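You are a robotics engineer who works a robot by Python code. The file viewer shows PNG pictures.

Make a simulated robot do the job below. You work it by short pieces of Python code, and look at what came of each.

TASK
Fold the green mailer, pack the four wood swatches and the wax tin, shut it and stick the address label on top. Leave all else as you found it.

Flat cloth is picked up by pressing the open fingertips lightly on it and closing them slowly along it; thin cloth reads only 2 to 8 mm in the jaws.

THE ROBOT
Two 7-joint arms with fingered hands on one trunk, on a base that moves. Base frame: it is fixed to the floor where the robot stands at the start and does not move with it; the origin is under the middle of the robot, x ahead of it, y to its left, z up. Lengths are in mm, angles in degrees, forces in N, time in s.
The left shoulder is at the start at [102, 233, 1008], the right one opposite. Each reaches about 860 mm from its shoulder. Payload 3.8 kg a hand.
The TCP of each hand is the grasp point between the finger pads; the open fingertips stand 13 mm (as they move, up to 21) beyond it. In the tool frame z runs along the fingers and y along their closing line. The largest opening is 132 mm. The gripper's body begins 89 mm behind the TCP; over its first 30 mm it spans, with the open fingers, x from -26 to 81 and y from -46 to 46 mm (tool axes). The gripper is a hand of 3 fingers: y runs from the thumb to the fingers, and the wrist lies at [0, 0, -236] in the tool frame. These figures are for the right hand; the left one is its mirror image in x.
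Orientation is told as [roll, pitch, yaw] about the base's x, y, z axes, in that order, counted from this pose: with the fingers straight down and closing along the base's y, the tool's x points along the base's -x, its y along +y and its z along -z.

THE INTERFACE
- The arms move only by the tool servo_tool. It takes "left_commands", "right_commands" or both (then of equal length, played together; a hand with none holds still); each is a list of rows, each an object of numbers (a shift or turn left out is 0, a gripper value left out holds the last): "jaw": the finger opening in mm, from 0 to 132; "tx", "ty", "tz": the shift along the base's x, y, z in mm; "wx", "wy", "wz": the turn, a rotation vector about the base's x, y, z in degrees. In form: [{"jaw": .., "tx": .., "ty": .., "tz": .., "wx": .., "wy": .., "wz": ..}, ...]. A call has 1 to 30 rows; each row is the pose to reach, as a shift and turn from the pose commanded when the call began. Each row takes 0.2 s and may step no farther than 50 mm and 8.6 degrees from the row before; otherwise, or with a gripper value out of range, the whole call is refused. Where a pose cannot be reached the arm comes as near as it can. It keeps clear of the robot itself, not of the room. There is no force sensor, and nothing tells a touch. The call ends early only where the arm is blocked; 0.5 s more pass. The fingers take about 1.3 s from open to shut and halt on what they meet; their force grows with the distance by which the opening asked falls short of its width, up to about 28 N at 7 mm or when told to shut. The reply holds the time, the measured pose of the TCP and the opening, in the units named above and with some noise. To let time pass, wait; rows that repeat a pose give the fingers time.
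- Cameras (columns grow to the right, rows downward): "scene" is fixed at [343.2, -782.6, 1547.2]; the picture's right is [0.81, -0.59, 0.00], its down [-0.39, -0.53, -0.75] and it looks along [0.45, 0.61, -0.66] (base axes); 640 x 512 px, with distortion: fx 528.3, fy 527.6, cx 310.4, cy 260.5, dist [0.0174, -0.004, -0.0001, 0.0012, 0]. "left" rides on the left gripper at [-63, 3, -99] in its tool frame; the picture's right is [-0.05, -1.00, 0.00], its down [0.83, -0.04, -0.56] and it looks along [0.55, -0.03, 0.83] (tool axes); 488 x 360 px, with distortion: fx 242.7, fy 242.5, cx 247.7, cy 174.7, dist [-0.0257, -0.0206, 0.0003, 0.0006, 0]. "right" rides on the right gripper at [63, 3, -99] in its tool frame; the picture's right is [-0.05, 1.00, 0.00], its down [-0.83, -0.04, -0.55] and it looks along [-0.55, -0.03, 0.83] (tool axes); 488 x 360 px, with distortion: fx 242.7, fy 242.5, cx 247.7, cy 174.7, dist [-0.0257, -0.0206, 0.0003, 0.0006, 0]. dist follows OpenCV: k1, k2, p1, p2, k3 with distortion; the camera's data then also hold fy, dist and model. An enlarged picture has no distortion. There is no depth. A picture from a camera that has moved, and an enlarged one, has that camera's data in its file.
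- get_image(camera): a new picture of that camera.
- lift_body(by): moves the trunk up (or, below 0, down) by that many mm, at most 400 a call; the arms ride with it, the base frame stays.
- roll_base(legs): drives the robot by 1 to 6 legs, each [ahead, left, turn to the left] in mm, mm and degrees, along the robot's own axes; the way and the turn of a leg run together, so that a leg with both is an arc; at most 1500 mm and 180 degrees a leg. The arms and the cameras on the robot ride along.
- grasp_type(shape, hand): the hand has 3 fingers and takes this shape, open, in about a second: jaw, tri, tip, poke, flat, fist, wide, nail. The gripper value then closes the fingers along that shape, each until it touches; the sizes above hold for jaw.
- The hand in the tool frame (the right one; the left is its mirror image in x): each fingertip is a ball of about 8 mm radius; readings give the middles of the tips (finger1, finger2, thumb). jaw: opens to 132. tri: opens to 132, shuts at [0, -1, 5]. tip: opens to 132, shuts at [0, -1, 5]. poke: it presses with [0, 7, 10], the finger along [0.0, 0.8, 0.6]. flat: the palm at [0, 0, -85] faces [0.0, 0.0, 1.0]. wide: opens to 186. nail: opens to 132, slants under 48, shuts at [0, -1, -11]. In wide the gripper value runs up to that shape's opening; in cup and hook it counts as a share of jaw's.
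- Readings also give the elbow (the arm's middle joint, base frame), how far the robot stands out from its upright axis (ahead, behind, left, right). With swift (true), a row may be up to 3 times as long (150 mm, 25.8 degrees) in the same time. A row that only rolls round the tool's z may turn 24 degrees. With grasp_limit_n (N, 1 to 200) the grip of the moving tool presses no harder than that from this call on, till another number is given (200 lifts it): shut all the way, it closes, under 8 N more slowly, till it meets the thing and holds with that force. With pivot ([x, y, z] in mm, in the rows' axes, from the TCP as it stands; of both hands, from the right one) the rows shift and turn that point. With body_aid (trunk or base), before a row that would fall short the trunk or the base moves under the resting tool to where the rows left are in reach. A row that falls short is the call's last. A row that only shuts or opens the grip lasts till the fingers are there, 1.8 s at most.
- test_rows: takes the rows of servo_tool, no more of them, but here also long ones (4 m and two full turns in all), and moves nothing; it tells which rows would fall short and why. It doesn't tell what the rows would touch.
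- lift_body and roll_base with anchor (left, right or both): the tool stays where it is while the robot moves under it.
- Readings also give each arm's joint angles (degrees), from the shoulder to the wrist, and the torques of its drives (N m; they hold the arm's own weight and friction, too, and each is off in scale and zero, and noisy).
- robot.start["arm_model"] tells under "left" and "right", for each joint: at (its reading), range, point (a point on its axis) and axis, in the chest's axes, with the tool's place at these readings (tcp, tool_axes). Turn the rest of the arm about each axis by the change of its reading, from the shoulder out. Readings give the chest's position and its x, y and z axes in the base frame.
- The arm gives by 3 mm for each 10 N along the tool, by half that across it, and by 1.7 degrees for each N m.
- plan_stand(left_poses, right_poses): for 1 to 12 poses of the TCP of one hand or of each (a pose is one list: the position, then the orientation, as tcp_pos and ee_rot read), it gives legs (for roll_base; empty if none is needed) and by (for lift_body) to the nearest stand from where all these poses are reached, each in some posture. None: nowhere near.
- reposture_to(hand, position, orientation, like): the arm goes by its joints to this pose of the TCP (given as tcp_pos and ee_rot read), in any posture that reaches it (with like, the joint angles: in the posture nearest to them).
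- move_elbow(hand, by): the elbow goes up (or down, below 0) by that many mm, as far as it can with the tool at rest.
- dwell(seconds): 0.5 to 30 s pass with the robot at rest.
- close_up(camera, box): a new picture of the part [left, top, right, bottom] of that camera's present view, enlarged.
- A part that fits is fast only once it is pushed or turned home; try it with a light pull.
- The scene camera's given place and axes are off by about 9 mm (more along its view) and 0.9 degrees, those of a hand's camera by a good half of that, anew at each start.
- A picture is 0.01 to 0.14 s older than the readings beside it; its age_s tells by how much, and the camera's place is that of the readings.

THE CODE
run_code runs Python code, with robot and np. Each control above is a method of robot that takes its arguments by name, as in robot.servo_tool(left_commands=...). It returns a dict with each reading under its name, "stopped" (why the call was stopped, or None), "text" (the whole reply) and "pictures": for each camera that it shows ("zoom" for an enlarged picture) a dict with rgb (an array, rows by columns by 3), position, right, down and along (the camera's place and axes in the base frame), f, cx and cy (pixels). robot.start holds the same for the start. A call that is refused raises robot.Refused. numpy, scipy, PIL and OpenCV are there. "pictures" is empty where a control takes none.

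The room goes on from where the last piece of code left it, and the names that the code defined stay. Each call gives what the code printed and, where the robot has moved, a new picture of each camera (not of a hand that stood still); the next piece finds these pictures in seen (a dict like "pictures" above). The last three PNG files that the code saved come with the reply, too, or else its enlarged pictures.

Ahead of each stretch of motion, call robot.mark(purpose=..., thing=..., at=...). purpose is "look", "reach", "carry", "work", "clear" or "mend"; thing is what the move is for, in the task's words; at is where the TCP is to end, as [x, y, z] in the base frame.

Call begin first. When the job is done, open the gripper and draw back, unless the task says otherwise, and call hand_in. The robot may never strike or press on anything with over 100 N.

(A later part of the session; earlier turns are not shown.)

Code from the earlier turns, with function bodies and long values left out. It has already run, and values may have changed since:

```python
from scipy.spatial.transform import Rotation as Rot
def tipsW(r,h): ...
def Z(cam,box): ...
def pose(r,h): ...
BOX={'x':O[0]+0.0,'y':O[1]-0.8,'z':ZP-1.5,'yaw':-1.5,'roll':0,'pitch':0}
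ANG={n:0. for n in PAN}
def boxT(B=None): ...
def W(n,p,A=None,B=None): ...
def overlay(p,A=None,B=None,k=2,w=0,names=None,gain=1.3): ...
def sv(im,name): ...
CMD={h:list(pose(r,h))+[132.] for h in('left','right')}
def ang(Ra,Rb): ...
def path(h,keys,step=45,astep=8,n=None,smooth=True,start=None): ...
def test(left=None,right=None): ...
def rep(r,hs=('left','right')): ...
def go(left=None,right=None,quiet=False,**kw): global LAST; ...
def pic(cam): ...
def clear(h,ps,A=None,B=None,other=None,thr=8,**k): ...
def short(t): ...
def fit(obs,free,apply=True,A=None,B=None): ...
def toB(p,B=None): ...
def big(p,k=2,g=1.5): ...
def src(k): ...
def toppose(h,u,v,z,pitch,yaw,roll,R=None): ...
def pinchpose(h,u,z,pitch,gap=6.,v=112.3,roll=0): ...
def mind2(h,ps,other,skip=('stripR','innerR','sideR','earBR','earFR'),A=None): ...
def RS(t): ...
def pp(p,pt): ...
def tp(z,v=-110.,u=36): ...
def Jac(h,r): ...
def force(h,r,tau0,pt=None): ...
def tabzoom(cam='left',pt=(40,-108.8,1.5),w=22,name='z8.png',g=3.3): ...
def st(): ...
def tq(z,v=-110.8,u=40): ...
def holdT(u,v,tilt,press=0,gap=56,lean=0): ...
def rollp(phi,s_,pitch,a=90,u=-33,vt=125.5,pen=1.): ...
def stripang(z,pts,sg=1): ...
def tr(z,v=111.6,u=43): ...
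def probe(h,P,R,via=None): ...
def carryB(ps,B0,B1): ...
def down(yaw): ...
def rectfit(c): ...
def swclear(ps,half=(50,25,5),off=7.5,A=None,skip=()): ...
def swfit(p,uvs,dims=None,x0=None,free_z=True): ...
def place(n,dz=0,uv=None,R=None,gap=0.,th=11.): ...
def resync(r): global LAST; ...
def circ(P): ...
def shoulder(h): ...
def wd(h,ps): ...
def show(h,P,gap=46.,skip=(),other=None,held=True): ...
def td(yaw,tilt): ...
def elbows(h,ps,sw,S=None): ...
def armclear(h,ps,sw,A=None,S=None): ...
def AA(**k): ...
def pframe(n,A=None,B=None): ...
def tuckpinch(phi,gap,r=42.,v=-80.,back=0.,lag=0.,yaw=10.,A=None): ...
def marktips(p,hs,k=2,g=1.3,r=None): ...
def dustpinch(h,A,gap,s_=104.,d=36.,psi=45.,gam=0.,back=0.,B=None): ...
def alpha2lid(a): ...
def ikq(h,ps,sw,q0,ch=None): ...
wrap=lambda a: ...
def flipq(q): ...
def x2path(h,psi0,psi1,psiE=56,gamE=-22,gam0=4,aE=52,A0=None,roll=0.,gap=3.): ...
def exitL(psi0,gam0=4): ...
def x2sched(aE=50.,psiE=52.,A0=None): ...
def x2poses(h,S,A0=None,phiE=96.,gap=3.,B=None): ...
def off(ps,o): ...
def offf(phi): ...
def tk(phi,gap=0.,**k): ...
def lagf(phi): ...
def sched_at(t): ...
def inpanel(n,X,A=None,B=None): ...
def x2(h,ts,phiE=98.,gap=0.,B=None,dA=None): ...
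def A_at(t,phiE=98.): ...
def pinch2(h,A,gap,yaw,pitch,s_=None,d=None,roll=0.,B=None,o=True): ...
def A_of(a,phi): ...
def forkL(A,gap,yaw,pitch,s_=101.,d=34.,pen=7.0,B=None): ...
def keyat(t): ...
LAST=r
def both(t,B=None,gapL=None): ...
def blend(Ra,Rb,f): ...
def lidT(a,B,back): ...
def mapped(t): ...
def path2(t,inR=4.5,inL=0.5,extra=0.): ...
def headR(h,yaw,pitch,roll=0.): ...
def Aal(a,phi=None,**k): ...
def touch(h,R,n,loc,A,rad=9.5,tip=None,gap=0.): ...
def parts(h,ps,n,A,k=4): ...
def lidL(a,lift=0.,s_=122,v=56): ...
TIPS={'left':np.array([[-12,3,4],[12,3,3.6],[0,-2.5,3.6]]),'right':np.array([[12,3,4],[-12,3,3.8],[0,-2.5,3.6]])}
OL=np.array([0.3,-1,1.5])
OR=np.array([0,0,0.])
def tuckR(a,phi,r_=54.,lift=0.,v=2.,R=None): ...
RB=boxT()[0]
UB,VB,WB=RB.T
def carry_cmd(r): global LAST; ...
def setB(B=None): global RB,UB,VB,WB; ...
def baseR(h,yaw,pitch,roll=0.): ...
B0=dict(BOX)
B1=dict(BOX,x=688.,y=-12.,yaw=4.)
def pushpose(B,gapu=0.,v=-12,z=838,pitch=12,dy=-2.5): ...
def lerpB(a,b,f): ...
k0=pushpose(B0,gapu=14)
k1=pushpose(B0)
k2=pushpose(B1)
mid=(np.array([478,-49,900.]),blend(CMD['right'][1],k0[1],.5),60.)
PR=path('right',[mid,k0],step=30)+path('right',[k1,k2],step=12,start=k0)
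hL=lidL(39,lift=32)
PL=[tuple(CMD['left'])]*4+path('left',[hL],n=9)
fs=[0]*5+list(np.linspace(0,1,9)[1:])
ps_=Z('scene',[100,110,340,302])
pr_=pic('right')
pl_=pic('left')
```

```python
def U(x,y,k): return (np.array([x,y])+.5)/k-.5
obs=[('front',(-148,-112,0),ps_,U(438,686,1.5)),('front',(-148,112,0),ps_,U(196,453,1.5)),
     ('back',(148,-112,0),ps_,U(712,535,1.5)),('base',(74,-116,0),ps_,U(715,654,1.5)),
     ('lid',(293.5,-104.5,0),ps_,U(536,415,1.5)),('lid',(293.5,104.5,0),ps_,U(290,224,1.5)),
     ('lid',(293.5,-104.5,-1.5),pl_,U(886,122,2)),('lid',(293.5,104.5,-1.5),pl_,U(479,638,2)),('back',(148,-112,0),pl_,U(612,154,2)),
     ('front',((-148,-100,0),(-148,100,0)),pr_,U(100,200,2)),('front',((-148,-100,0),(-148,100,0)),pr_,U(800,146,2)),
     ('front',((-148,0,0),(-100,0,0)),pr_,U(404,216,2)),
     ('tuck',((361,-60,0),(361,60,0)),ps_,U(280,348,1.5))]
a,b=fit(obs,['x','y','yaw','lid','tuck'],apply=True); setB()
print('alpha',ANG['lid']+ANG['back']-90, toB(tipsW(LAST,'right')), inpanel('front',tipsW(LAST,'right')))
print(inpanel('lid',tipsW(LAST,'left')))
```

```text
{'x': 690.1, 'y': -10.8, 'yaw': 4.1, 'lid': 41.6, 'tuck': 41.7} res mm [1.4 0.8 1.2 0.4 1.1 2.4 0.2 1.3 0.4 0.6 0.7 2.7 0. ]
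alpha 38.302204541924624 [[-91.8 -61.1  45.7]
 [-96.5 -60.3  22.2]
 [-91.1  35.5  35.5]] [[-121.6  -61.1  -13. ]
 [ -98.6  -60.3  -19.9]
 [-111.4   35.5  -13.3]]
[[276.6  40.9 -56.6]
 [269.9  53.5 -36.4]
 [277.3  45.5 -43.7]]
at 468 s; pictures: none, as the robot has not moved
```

```python
RLT=headR('left',50,42); RRT=headR('right',15,9)
PLa=path('left',[lidL(38.3,6),lidL(42),lidL(47),lidL(52),lidL(56)],step=11)
print(len(PLa),short(test(left=PLa)))
for a_ in (38,45,56,66,80,90):
    q=lidL(a_); print(a_,np.round(q[0]),parts('left',q,'lid',Aal(a_),3),parts('left',q,'tuck',Aal(a_,42),2),round(wd('left',q)),clear('left',q,A=Aal(a_,90),thr=15))
seq=[(56,42,57,12),(56,42,57,0),(56,55,56,0),(56,70,55,0),(56,85,53,0),(56.5,103,51,0),(60,103,51,0),(63,103,51,0),(66,103,51,0)]
for a_,ph,r_,lf in seq:
    q=tuckR(a_,ph,r_,lf); A=Aal(a_,ph)
    tip=toB(W('tuck',np.array([361,0,0.]),A))
    print(a_,ph,np.round(q[0]),'tip',np.round(tip,1),mind2('right',q,lidL(a_),skip=('tuck',),A=A),parts('right',q,'tuck',A,3),round(wd('right',q)))
```

```text
7 every row is in reach
38 [699.  39. 989.] [('th.1', 2.4), ('th.2', 2.7), ('f2.1', 3.1)] [('th.2', 3.4), ('th.3', 3.9)] 476 [('lid', 'f2.1', -1.6), ('tuck', 'f2.3', 0.5)]
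45 [687.  38. 980.] [('f2tip', 3.5), ('f2.1', 3.5), ('thtip', 4.3)] [('th.2', 6.1), ('th.3', 7.0)] 464 [('lid', 'f2tip', -0.5), ('tuck', 'f2.3', 3.1)]
56 [671.  37. 963.] [('f2tip', 2.8), ('f2.1', 4.0), ('thtip', 5.8)] [('th.2', 10.3), ('th.1', 10.7)] 446 [('lid', 'f2tip', 0.1), ('tuck', 'f2.2', 6.7)]
66 [659.  36. 945.] [('f2tip', 2.1), ('f2.1', 4.3), ('thtip', 7.0)] [('th.1', 13.5), ('th.2', 14.0)] 434 [('lid', 'f2tip', 0.6), ('tuck', 'f2.2', 9.4)]
80 [648.  35. 918.] [('f2tip', 0.9), ('f2.1', 4.4), ('thtip', 8.4)] [('th.1', 17.2), ('thtip', 18.0)] 424 [('lid', 'f2tip', 1.3), ('tuck', 'f2.1', 12.2)]
90 [645.  35. 897.] [('f2tip', 0.1), ('f2.1', 4.2), ('thtip', 9.0)] [('f2.1', 19.5), ('thtip', 19.6)] 422 [('lid', 'f2tip', 1.7), ('tuck', 'f2.1', 13.8)]
56 42 [586. -14. 981.] tip [-108.7   -0.   145.3] [(48.1, 'O:th.8/f1tip'), (53.8, 'lid/f2tip'), (88.9, 'front/f2tip')] [('f2tip', 11.0), ('f2.1', 12.2), ('f2.2', 14.4)] 354
56 42 [588. -14. 970.] tip [-108.7   -0.   145.3] [(48.3, 'O:th.7/f1tip'), (50.4, 'lid/f2tip'), (77.0, 'front/f2tip')] [('f2tip', -1.0), ('f2.1', 0.2), ('f2.2', 2.4)] 358
56 55 [590. -14. 957.] tip [-104.9    0.   130.5] [(46.4, 'lid/f1tip'), (50.1, 'O:th.7/f1tip'), (64.1, 'front/f2tip')] [('f2tip', -1.6), ('f2.1', 1.1), ('f2.2', 4.9)] 363
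56 70 [595. -13. 943.] tip [-96.5  -0.  115.1] [(39.0, 'lid/f1tip'), (49.8, 'front/f2tip'), (52.7, 'O:th.7/f1tip')] [('f2tip', -2.2), ('f2.1', 2.1), ('f2.2', 7.4)] 371
56 85 [605. -12. 933.] tip [-84.3  -0.  102.3] [(31.0, 'lid/f1tip'), (38.1, 'front/f2tip'), (54.8, 'O:th.7/f1tip')] [('f2tip', -2.6), ('f2.1', 2.8), ('thtip', 6.9)] 382
56.5 103 [618. -12. 923.] tip [-66.2  -0.   90.5] [(22.4, 'lid/f1tip'), (27.8, 'front/f2.1'), (53.6, 'O:f2tip/f1tip')] [('f2tip', -3.0), ('f1tip', 1.9), ('f2.1', 3.3)] 396
60 103 [616. -12. 913.] tip [-67.    0.   81.6] [(18.7, 'front/f2.1'), (21.4, 'lid/f1tip'), (52.8, 'O:f2tip/f1tip')] [('f2tip', -3.0), ('f1tip', 0.5), ('thtip', 2.9)] 397
63 103 [615. -12. 906.] tip [-67.2  -0.   73.9] [(10.9, 'front/f2.1'), (20.6, 'lid/f1tip'), (52.1, 'O:f2tip/f1tip')] [('f2tip', -3.0), ('f1tip', -0.8), ('thtip', 2.3)] 399
66 103 [614. -12. 898.] tip [-67.    0.   66.3] [(3.1, 'front/f2.1'), (19.9, 'lid/f1tip'), (51.5, 'O:f2tip/f1tip')] [('f2tip', -3.1), ('f1tip', -2.1), ('thtip', 1.7)] 402
at 470 s; pictures: scene
```

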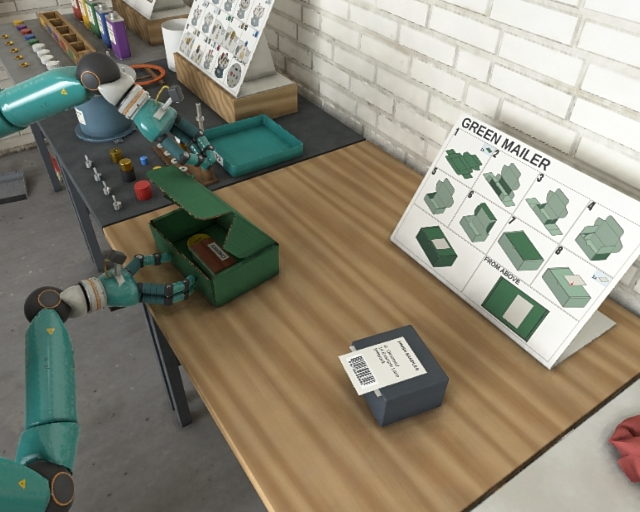

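```python
print(mind2('right',CMD['right'],lidL(56),skip=('front','base'),A=Aal(56,42)))
tauL0=np.array(LAST['left_joint torques'])
robot.mark(purpose='work',thing='green mailer: press the lid down',at=[float(x) for x in PLa[-1][0]])
r=go(left=PLa)
print(force('left',r,tauL0))
ps_=Z('scene',[120,130,320,310]); pr_=pic('right'); pl_=pic('left')
A=Aal(56,42)
sv(overlay(ps_,A,k=1.5),'/tmp/a.png'); sv(overlay(pr_,A),'/tmp/b.png'); sv(overlay(pl_,A),'/tmp/c.png')
print(ps_['rgb'].shape)
```

```text
[(42.2, 'innerR/f1tip'), (42.7, 'earFR/f1tip'), (46.5, 'sideR/f1tip')]
NOTE ["left joints allow a turn about the tool's z of: [90.0, -300.0]"]
left tcp [669.4  38.  961. ] err [-1.5  1.1 -2.2] aerr [-0.1 -0.   0.1] gap 0.1 tips [[-12.1, 3.3, 5.4], [12.5, 2.4, 4.7], [0.3, -1.9, 2.8]] 
    q [80.1, 58.4, -36.9, 99.2, -106.6, 61.1, -83.4] tau [12.89, 5.82, 6.38, 1.42, 0.32, -0.23, 0.08] elbow [349.3, 371.6, 1029.0]
t 471.8 stopped None chest [58.5, -64.6, 1098.0]
(array([ 1.6, -2.7,  3.2]), array([-0.8, -0.1,  0.8, -0. ,  0.3, -0.5,  0.1]), array([ 0.6,  0.1,  0.5,  0.1, -0. , -0.2,  0. ]))
(512, 640, 3)
at 472 s; pictures: scene, left, a.png, b.png, c.png
```

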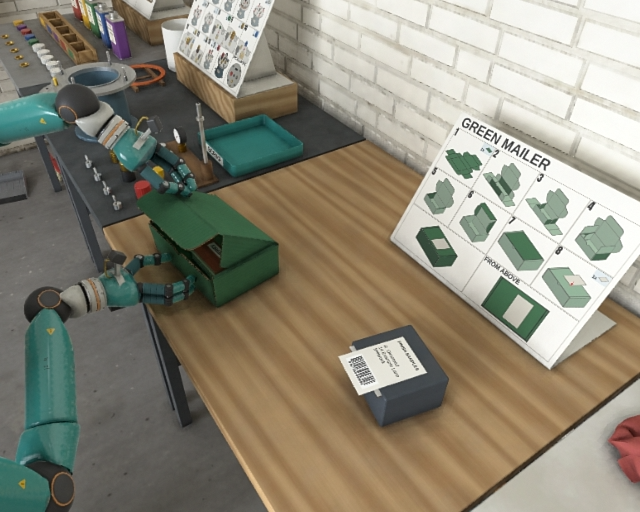

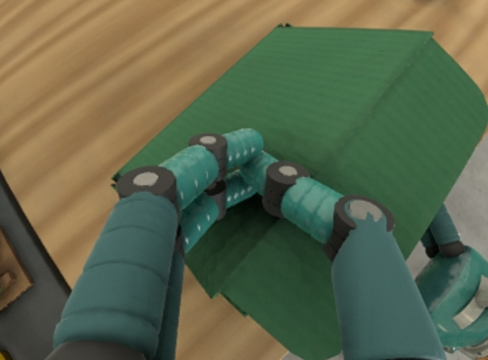

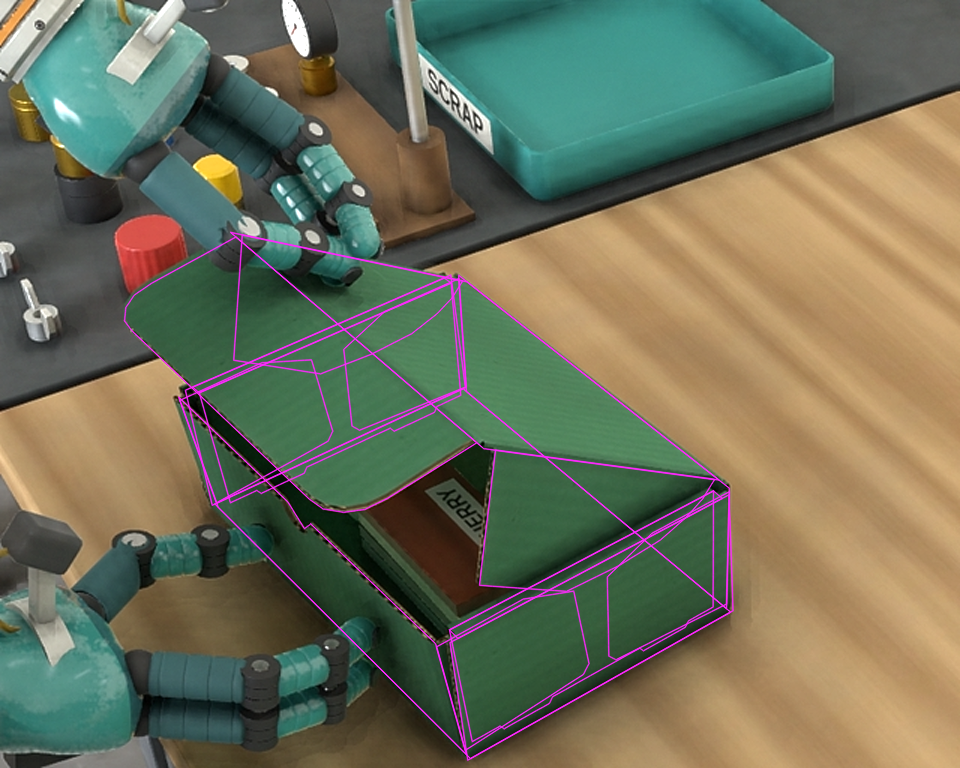

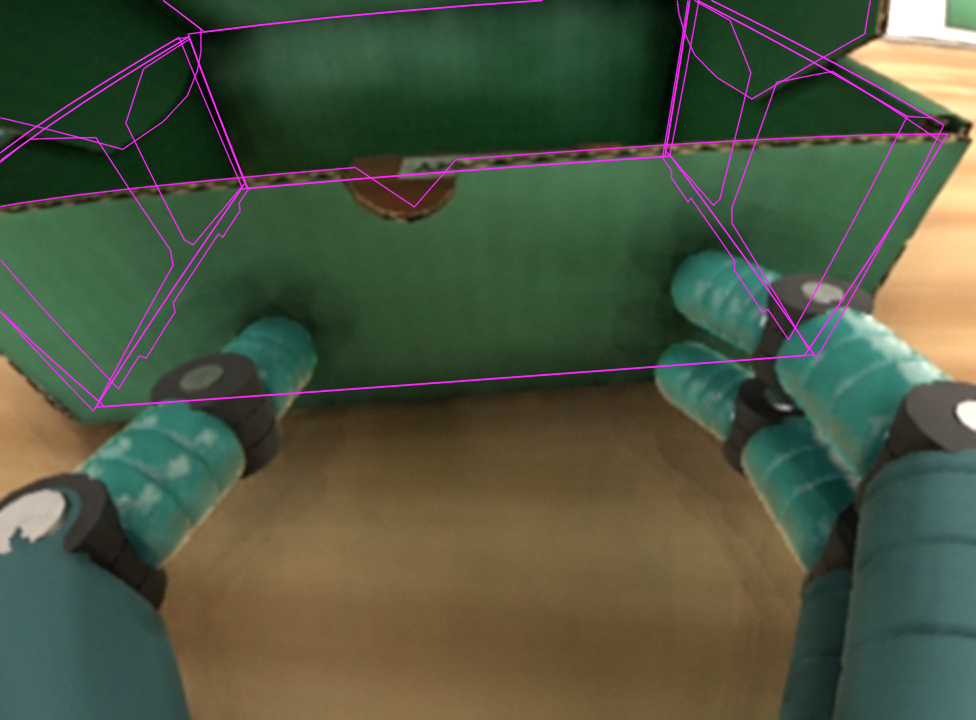

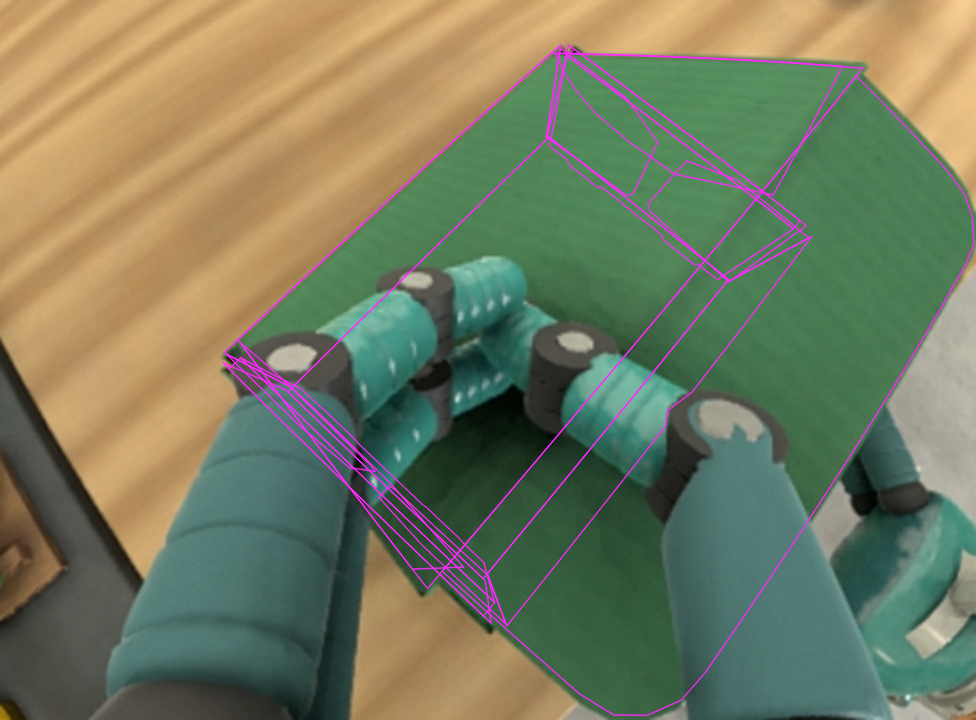

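```python
ANG.update(Aal(56,42))
Rr0=CMD['right'][1]
keys=[(np.array([562,-33,852.]),blend(Rr0,RRT,.15),62.),(np.array([545,-31,900.]),blend(Rr0,RRT,.5),32.),(np.array([547,-26,958.]),blend(Rr0,RRT,.85),4.),(np.array([568,-19,983.]),RRT,0.),tuckR(56,42,57,9)]
P1=path('right',keys,step=32)
P2=path('right',[tuckR(56,44,57),tuckR(56,55,56),tuckR(56,68,55),tuckR(56,80,54)],step=11,start=P1[-1])
for q in P1: print(np.round(q[0]),round(q[2]),mind2('right',q,CMD['left'],skip=()),clear('right',q,thr=10))
print(len(P1),len(P2),short(test(right=P1+P2)))
```

```text
[566. -33. 848.] 66 [(28.0, 'front/f1tip'), (50.0, 'base/f2tip'), (59.7, 'earFR/f1tip')] []
[552. -33. 869.] 50 [(39.7, 'front/f1tip'), (60.4, 'tuck/f1tip'), (72.4, 'base/f2tip')] []
[545. -31. 898.] 33 [(36.8, 'tuck/f1tip'), (50.8, 'front/f2tip'), (89.9, 'earFR/f2tip')] []
[545. -29. 927.] 19 [(19.7, 'tuck/f1tip'), (61.8, 'front/f2tip'), (86.1, 'lid/f1tip')] []
[547. -26. 955.] 6 [(22.0, 'tuck/f2tip'), (80.1, 'front/f2tip'), (84.6, 'lid/f1tip')] []
[561. -21. 980.] 1 [(16.7, 'tuck/f2tip'), (66.0, 'O:th.9/thtip'), (74.2, 'lid/f2tip')] []
[587. -14. 978.] 0 [(9.0, 'tuck/f2tip'), (48.1, 'O:th.8/f1tip'), (52.7, 'lid/f2tip')] [('tuck', 'f2tip', 9.0)]
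7 5 every row is in reach
at 474 s; pictures: scene
```

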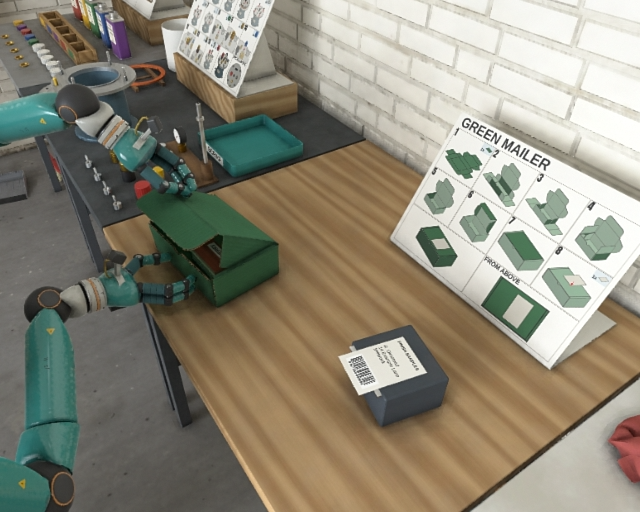

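```python
robot.mark(purpose='reach',thing='tuck flap of the green mailer',at=[float(x) for x in P1[-1][0]])
r=go(right=P1); tauR0=np.array(r['right_joint torques'])
e=pose(r,'right')[0]-CMD['right'][0]; print('tips in tuck',inpanel('tuck',tipsW(r,'right')))
assert np.linalg.norm(e)<5 and r['right_finger_gap']<3
robot.mark(purpose='work',thing='tuck flap of the green mailer: fold it down',at=[float(x) for x in P2[-1][0]])
r=go(right=P2); rep(r,['left'])
print(force('right',r,tauR0),force('left',r,tauL0))
ps_=Z('scene',[120,130,320,310]); pr_=pic('right'); pl_=pic('left')
A=Aal(56,77)
sv(overlay(ps_,A,k=1.5),'/tmp/a.png'); sv(overlay(pr_,A),'/tmp/b.png'); sv(overlay(pl_,A),'/tmp/c.png')
```

```text
NOTE ["right joints allow a turn about the tool's z of: [70.0, -360.0]"]
right tcp [587.4 -11.7 977.2] err [ 0.8  2.1 -1.3] aerr [ 0.2 -0.1  0.1] gap 0.2 tips [[12.0, 2.3, 4.5], [-11.8, 1.8, 4.2], [-0.1, -2.6, 1.7]] 
    q [60.0, 17.0, -40.5, 121.5, -18.2, -73.5, 135.6] tau [11.52, 0.04, 3.5, 4.06, -0.64, 0.7, 0.0] elbow [302.7, -327.2, 843.2]
t 476.7 stopped None chest [58.5, -64.5, 1098.3]
tips in tuck [[342.4   5.8 -39.9]
 [349.5   5.3 -17.2]
 [349.7   9.4 -29.3]]
NOTE ["right joints allow a turn about the tool's z of: [70.0, -360.0]"]
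right tcp [600.9 -12.4 934.8] err [-0.3  0.3 -1. ] aerr [ 0.3 -0.1  0.2] gap 0.2 tips [[12.0, 2.3, 4.5], [-11.9, 0.9, 4.5], [-0.1, -2.6, 1.7]] 
    q [56.6, 17.8, -42.0, 116.4, -21.7, -66.0, 139.1] tau [11.37, 0.13, 3.71, 3.59, -0.35, 0.49, -0.06] elbow [289.4, -335.4, 831.8]
t 478.2 stopped None chest [58.3, -64.6, 1098.2]
left tcp [670.4  37.3 961. ] err [-0.5  0.4 -2.2] aerr [-0.1  0.1  0.1] gap 0.1 tips [[-12.1, 3.3, 5.4], [12.5, 2.4, 4.7], [0.4, -1.7, 3.0]] 
    q [80.1, 58.4, -37.0, 99.2, -106.6, 61.1, -83.5] tau [15.17, 5.97, 7.65, 1.45, -0.19, -0.78, -0.01] elbow [346.2, 363.9, 1028.8]
t 478.2 stopped None chest [58.3, -64.6, 1098.2]
(array([-1.4, -0.3,  0.6]), array([ 0. , -0.1,  0.1,  0. ,  0.2, -0.1, -0.1]), array([ 0.5, -0.1,  0.2,  0.4, -0.2,  0.1, -0. ])) (array([-0.4, -1.7,  0.4]), array([-0.5, -0.1,  0.5,  0. ,  0.1, -0.3, -0. ]), array([ 0.6,  0.1,  0.5,  0.1, -0. , -0.2,  0. ]))
at 478 s; pictures: scene, right, a.png, b.png, c.png
```

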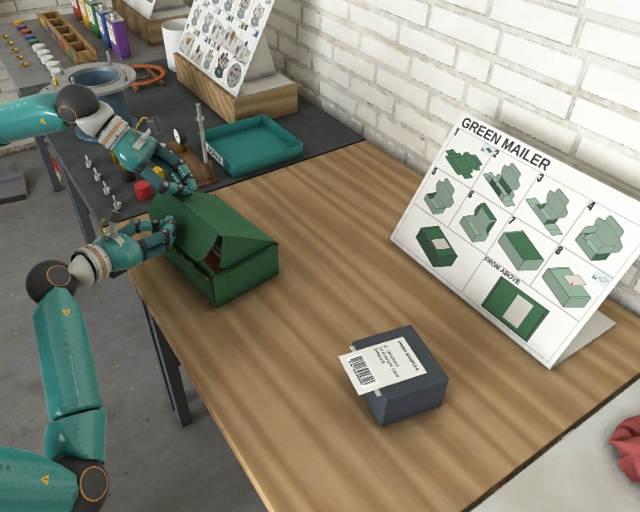

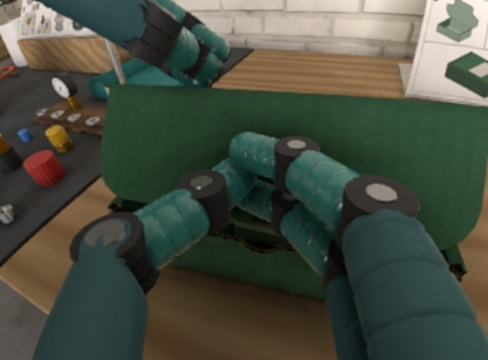

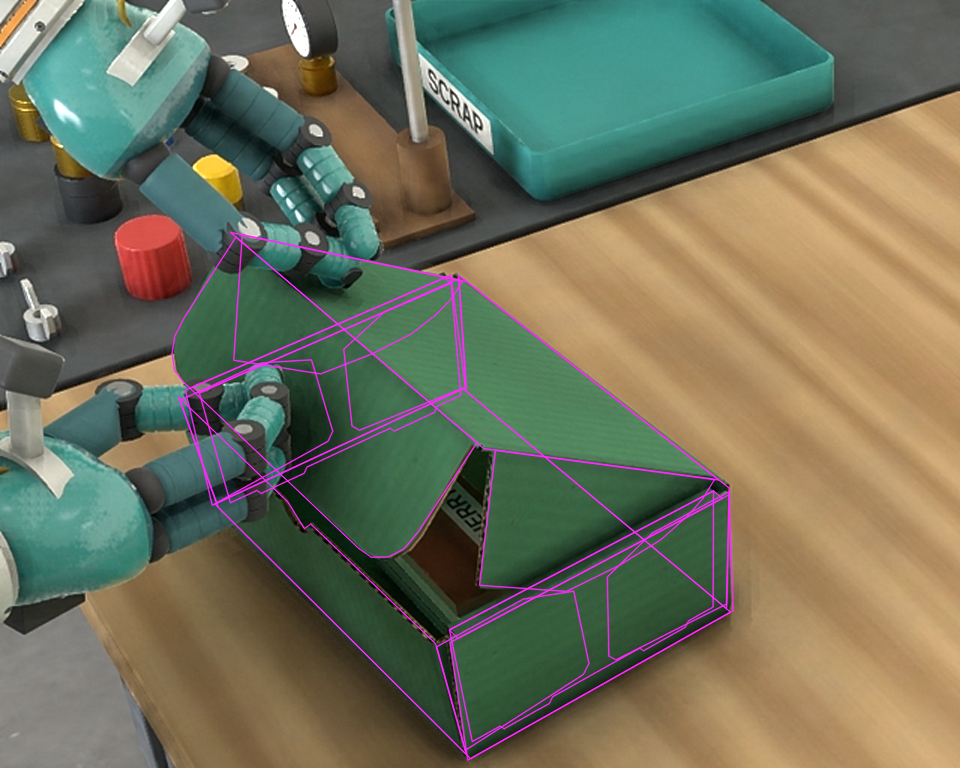

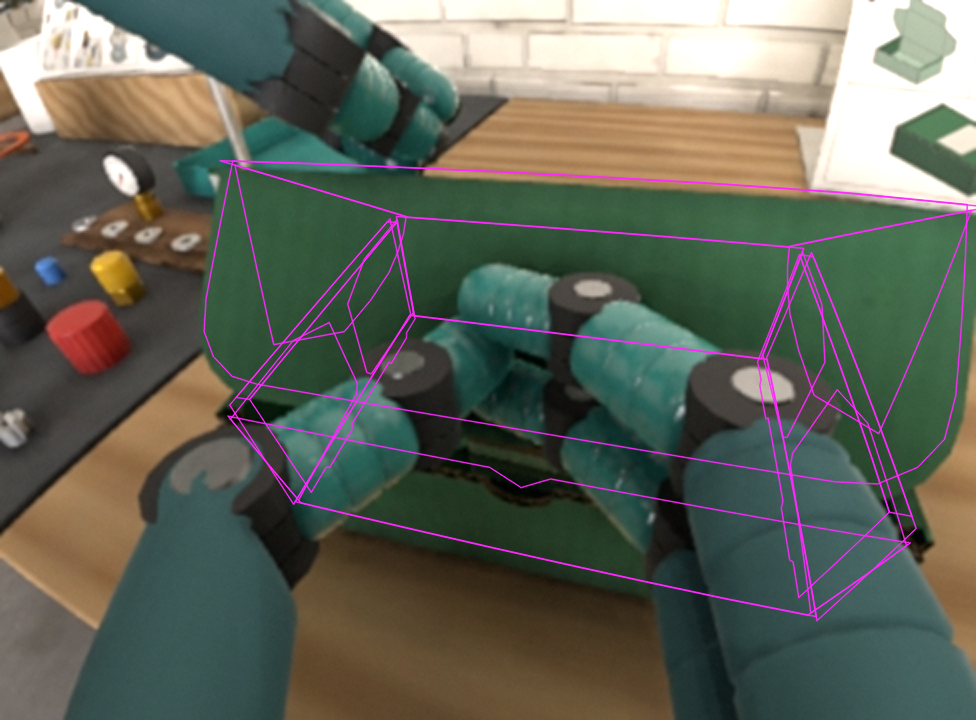

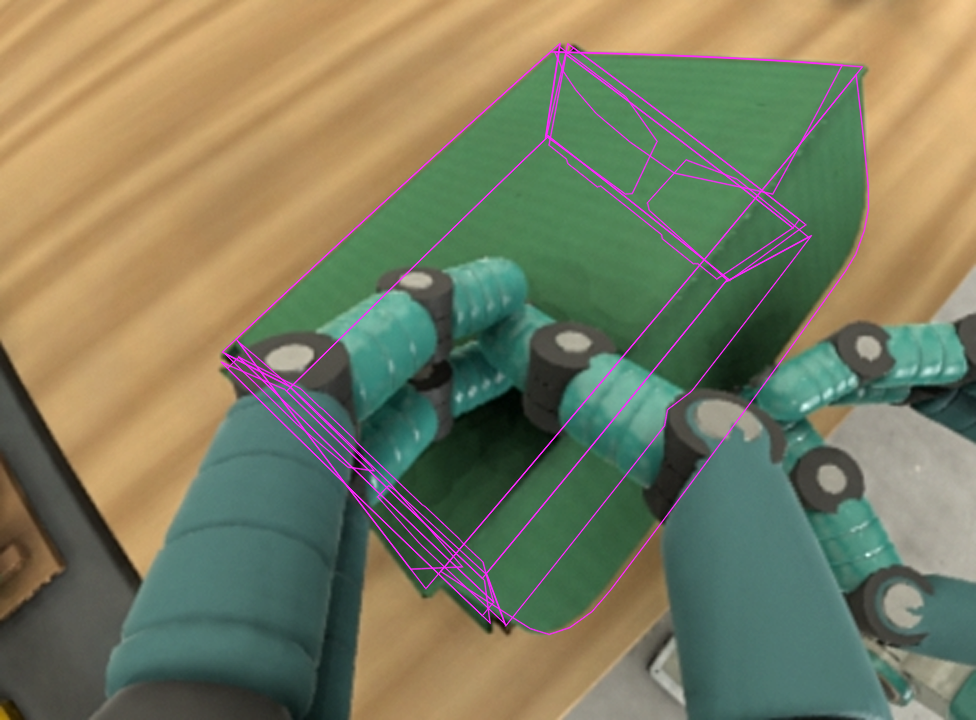

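```python
seq=[(56,88,53.3),(56.5,95,52.6),(58,100,52),(60.5,101,52)]
PR=[tuckR(a_,ph,r_) for a_,ph,r_ in seq]; PL=[lidL(a_) for a_,ph,r_ in seq]
robot.mark(purpose='work',thing='tuck flap of the green mailer: bring it over the opening',at=[float(x) for x in PR[-1][0]])
r=go(left=PL,right=PR)
print(force('right',r,tauR0),force('left',r,tauL0))
ps_=Z('scene',[130,160,300,310]); pr_=pic('right'); pl_=pic('left')
A=Aal(60.5,99)
sv(overlay(ps_,A,k=1.5),'/tmp/a.png'); sv(overlay(pr_,A),'/tmp/b.png'); sv(overlay(pl_,A),'/tmp/c.png')
```

```text
NOTE ["left joints allow a turn about the tool's z of: [90.0, -300.0]", "right joints allow a turn about the tool's z of: [70.0, -360.0]"]
left tcp [665.8  36.1 952.8] err [ 0.5 -0.4 -2.6] aerr [-0.   0.   0.2] gap 0.1 tips [[-12.1, 3.3, 5.4], [12.5, 2.4, 4.7], [0.4, -1.7, 3.0]] 
    q [78.9, 58.6, -37.1, 100.6, -107.5, 60.5, -82.5] tau [13.41, 5.96, 6.41, 1.73, 0.03, -0.67, -0.08] elbow [343.9, 372.0, 1023.7]
right tcp [611.9 -11.4 911.6] err [-2.1  0.4 -0.5] aerr [ 0.2 -0.   0.2] gap 0.2 tips [[12.0, 2.3, 4.5], [-11.9, 0.9, 4.5], [-0.1, -2.6, 1.7]] 
    q [55.6, 18.1, -42.7, 112.3, -23.4, -61.6, 141.7] tau [11.74, 1.07, 4.14, 4.3, -0.57, 0.42, -0.06] elbow [285.4, -340.1, 829.2]
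t 479.7 stopped None chest [58.3, -64.6, 1098.1]
(array([ 0.7,  2.1, -0.8]), array([ 0.2,  0.3, -0.1,  0.1,  0.4, -0. , -0.1]), array([ 0.5, -0.1,  0.2,  0.4, -0.2,  0.1, -0. ])) (array([ 1.4, -2.5,  2.6]), array([-0.7,  0. ,  0.5,  0.2,  0. , -0.8, -0.1]), array([ 0.6,  0.1,  0.5,  0.1, -0. , -0.2,  0. ]))
at 480 s; pictures: scene, right, left, a.png, b.png, c.png
```

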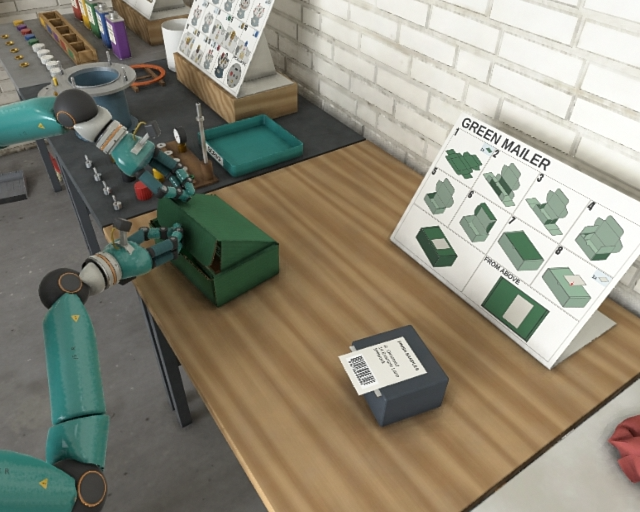

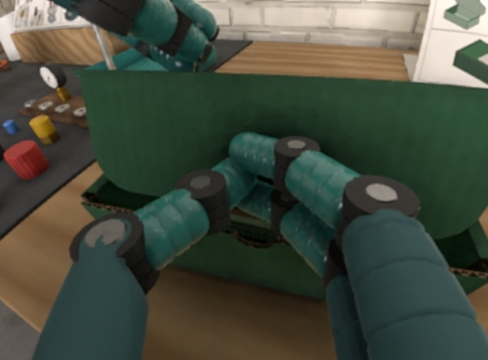

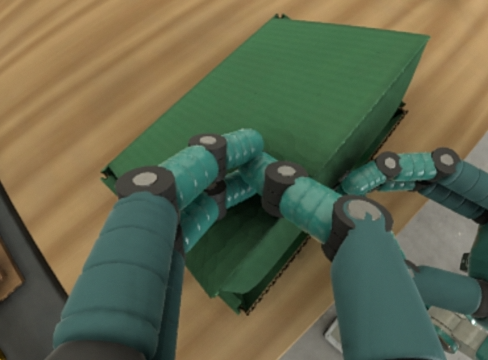

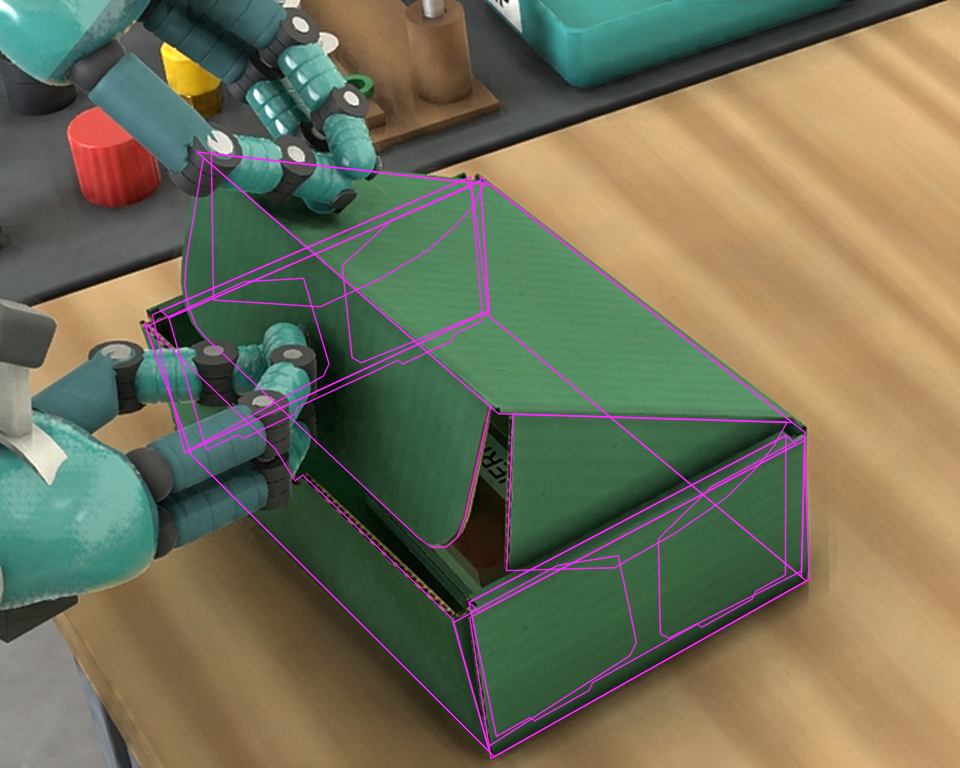

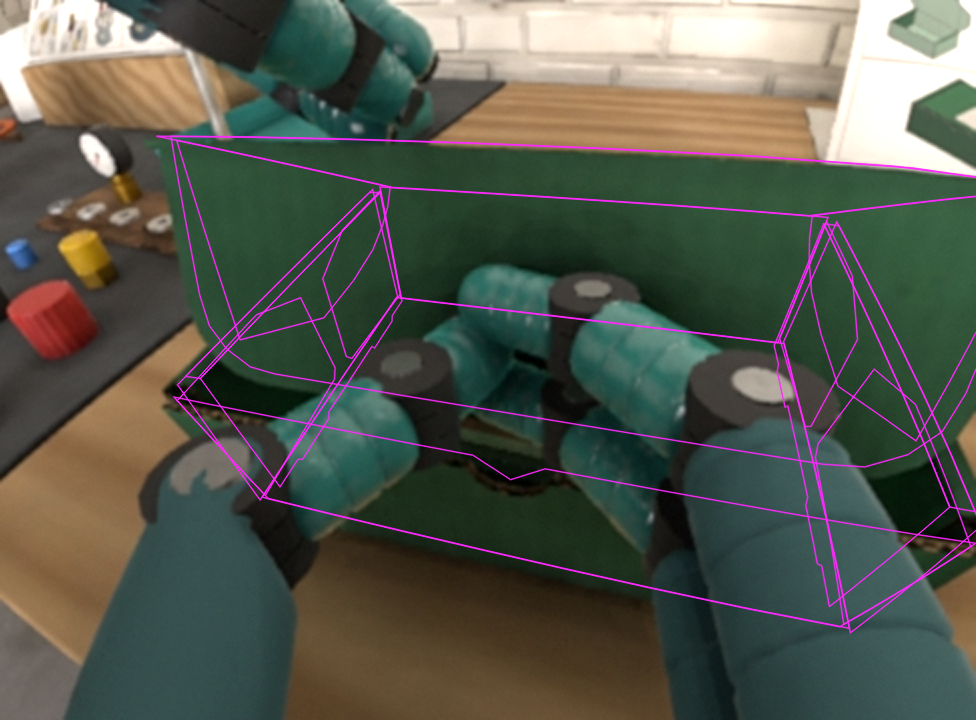

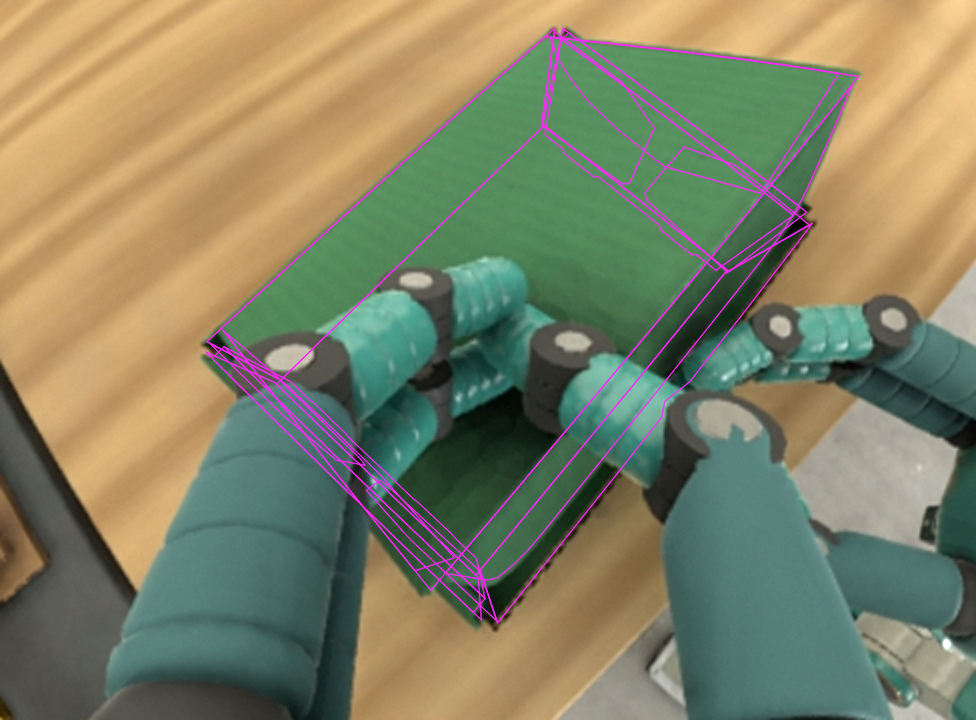

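```python
PL=[lidL(a_) for a_ in (63.5,66,68.5)]
PR=[tuckR(63.5,101,52),tuckR(66,100.5,50),tuckR(68.5,99,44)]
for q,a_,ph in zip(PR,(63.5,66,68.5),(99,98.5,97)): print(np.round(q[0],1),mind2('right',q,lidL(a_),skip=('tuck',),A=Aal(a_,ph)),toB(W('tuck',np.array([361,0,0.]),Aal(a_,ph))))
robot.mark(purpose='work',thing='tuck flap of the green mailer: guide it inside the front wall',at=[float(x) for x in PR[-1][0]])
r=go(left=PL,right=PR)
print(force('right',r,tauR0),force('left',r,tauL0))
ps_=Z('scene',[130,160,300,310]); pr_=pic('right'); pl_=pic('left')
A=Aal(68,97)
sv(big(ps_,1.5,1.5),'/tmp/a.png'); sv(overlay(pr_,A),'/tmp/b.png'); sv(overlay(pl_,A),'/tmp/c.png')
```

```text
[612.9 -11.9 904.1] [(9.4, 'front/f2tip'), (21.9, 'lid/f1tip'), (53.3, 'O:f2tip/f1tip')] [-71.7   0.   73.9]
[612.3 -11.9 899.5] [(4.8, 'front/f2tip'), (19.6, 'lid/f1tip'), (51.9, 'O:f2tip/f1tip')] [-72.2   0.   67.5]
[612.  -11.9 899.1] [(4.4, 'front/f2tip'), (14.2, 'lid/f1tip'), (49.3, 'O:f2tip/f1tip')] [-73.5   0.   61.4]
NOTE ["left joints allow a turn about the tool's z of: [90.0, -300.0]", "right joints allow a turn about the tool's z of: [70.0, -360.0]"]
left tcp [656.6  35.9 937.8] err [-0.2 -0.  -2.9] aerr [-0.1 -0.1  0.2] gap 0.1 tips [[-12.1, 3.3, 5.4], [12.3, 4.4, 4.7], [0.4, -1.7, 3.0]] 
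    q [76.7, 59.1, -37.4, 102.8, -109.3, 59.1, -81.2] tau [12.21, 5.04, 5.1, 2.05, 0.16, -0.13, 0.1] elbow [339.1, 374.5, 1015.5]
right tcp [610.4 -10.8 898.6] err [-1.6  1.1 -0.5] aerr [ 0.2 -0.  -0. ] gap 0.2 tips [[12.0, 2.3, 4.5], [-11.9, 0.9, 4.5], [-0.1, -2.6, 1.7]] 
    q [54.1, 17.8, -43.1, 111.2, -25.1, -59.8, 142.5] tau [11.9, 0.15, 4.21, 4.66, -0.85, 0.62, -0.05] elbow [274.5, -341.1, 823.3]
t 480.9 stopped None chest [58.4, -64.6, 1098.1]
(array([ 1. ,  1.4, -1.4]), array([-0.1, -0.1,  0.1,  0. ,  0.1, -0.1, -0. ]), array([ 0.5, -0.1,  0.2,  0.4, -0.2,  0.1, -0. ])) (array([ 2.4, -1.5,  4.9]), array([-0.7, -0. ,  0.5,  0.2, -0.2, -0.6,  0.1]), array([ 0.6,  0.1,  0.5,  0.1, -0. , -0.2,  0. ]))
at 481 s; pictures: scene, right, left, a.png, b.png, c.png
```

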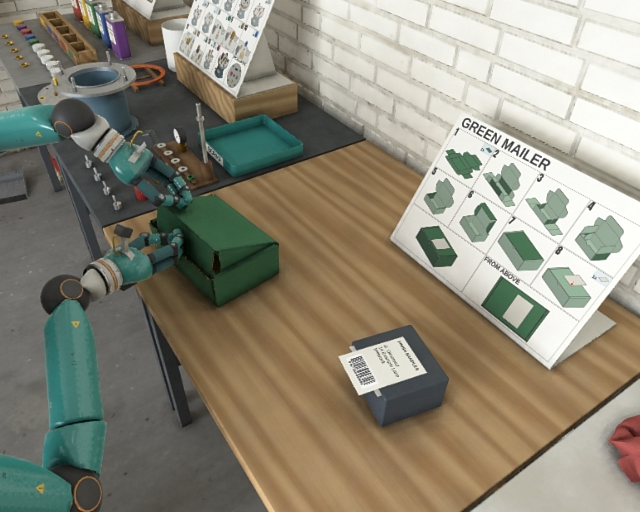

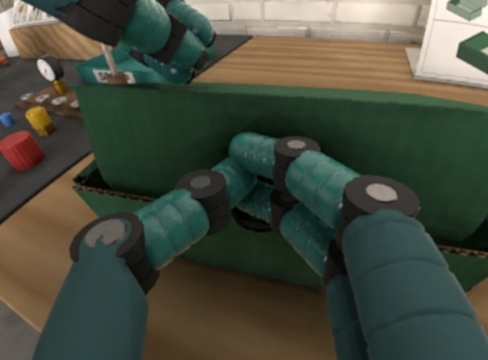

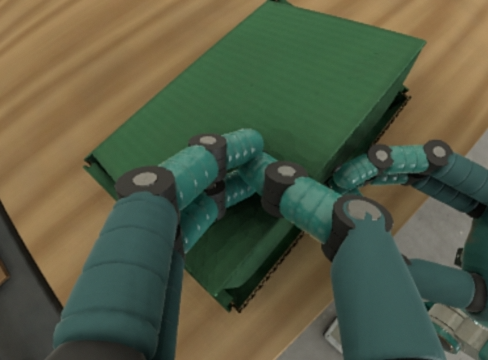

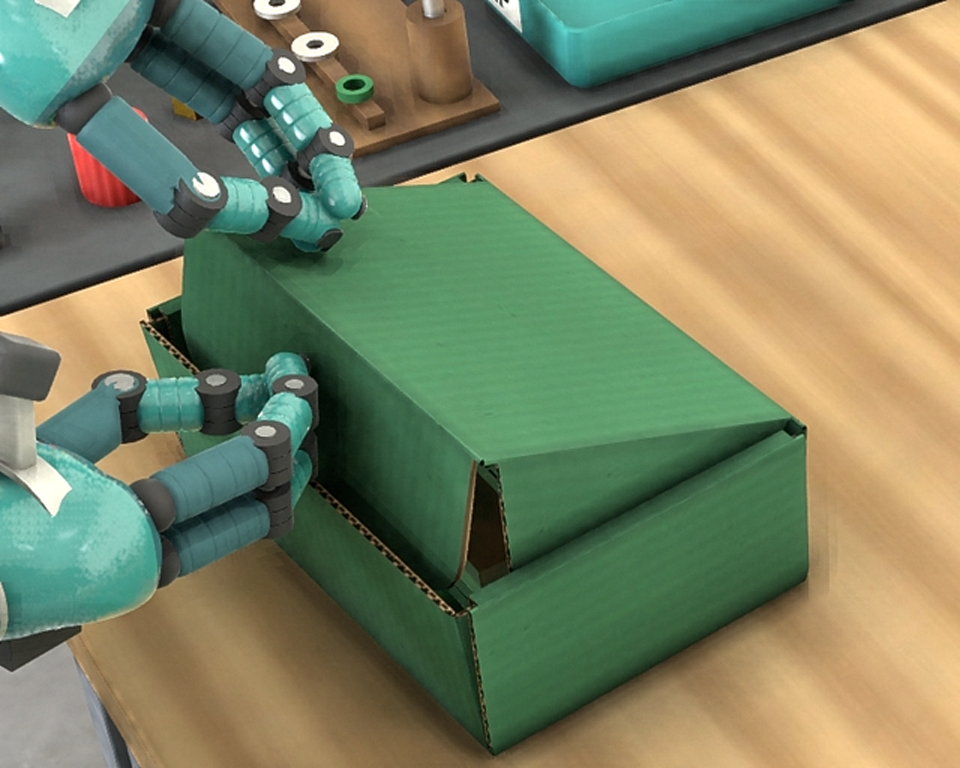

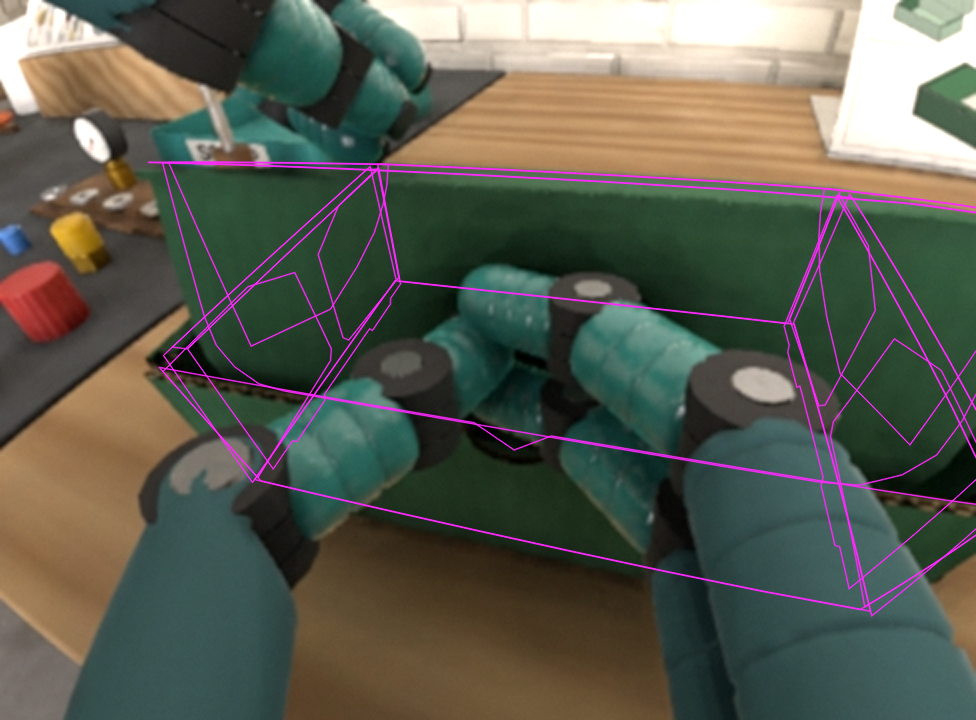

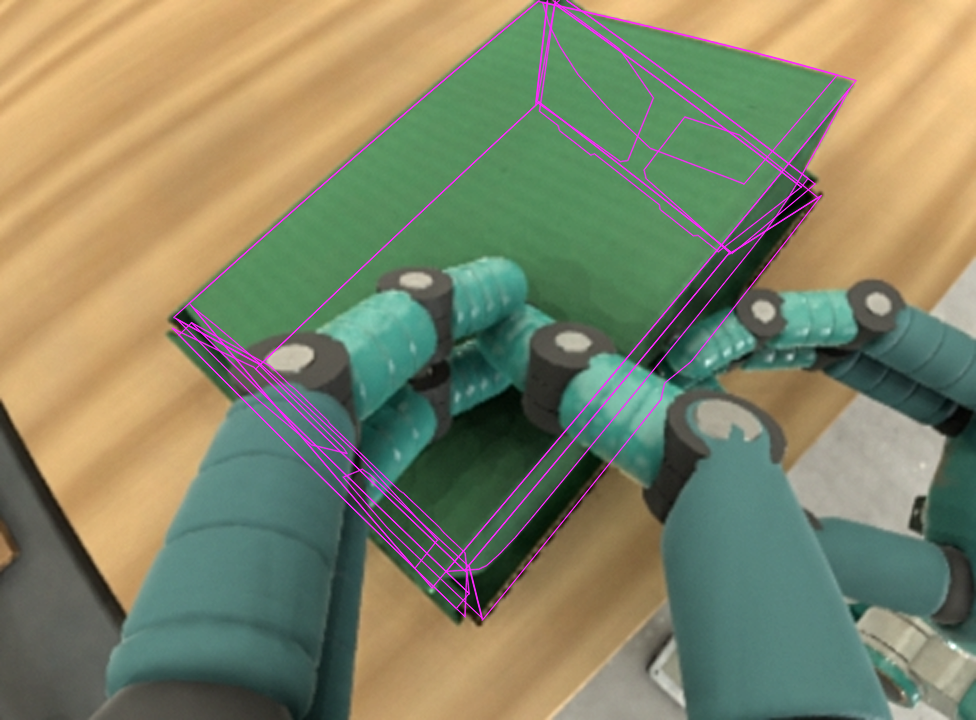

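```python
p0=CMD['right'][0]
als=[69.5,72,76,80,84,87,89.5,91]
PL=[lidL(a_) for a_ in als]
PR=[(p0-UB*d+WB*h_,RRT,0.) for d,h_ in ((10,1),(24,2),(36,3),(42,3))]
print(short(test(left=PL,right=PR+[PR[-1]]*4)))
robot.mark(purpose='work',thing='green mailer: press the lid shut',at=[float(x) for x in PL[-1][0]])
r=go(left=PL,right=PR)
print(force('left',r,tauL0))
ps_=Z('scene',[130,170,300,320]); pr_=pic('right'); pl_=pic('left')
A=Aal(90,85)
sv(big(ps_,1.5,1.5),'/tmp/a.png'); sv(overlay(pr_,A),'/tmp/b.png'); sv(overlay(pl_,A),'/tmp/c.png')
```

```text
every row is in reach
NOTE ["left joints allow a turn about the tool's z of: [100.0, -300.0]", "right joints allow a turn about the tool's z of: [70.0, -360.0]"]
left tcp [642.9  35.2 893.8] err [-1.8  0.1 -0.7] aerr [-0.1 -0.   0.1] gap 0.1 tips [[-12.1, 3.3, 5.4], [12.8, 3.0, 4.7], [0.4, -1.7, 3.0]] 
    q [71.3, 58.5, -38.9, 105.0, -113.8, 54.9, -80.2] tau [10.71, 4.98, 4.68, 1.78, 0.19, 0.15, 0.05] elbow [327.3, 377.8, 994.4]
right tcp [567.2 -13.6 900.8] err [-2.9  1.3 -1.3] aerr [ 0.3 -0.2  0.2] gap 0.2 tips [[12.0, 2.3, 4.5], [-11.9, 0.9, 4.5], [-0.1, -2.6, 1.7]] 
    q [49.9, 17.7, -45.7, 118.8, -28.4, -64.4, 141.4] tau [10.33, -0.53, 3.1, 4.68, -0.68, 0.68, 0.01] elbow [253.4, -346.8, 811.6]
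t 484.9 stopped None chest [56.7, -64.8, 1098.5]
(array([ 3.3, -2.1,  6.3]), array([-1.1, -0.2,  1. ,  0.2, -0.3, -0.7,  0. ]), array([ 0.6,  0.1,  0.5,  0.1, -0. , -0.2,  0. ]))
at 485 s; pictures: scene, right, left, a.png, b.png, c.png
```

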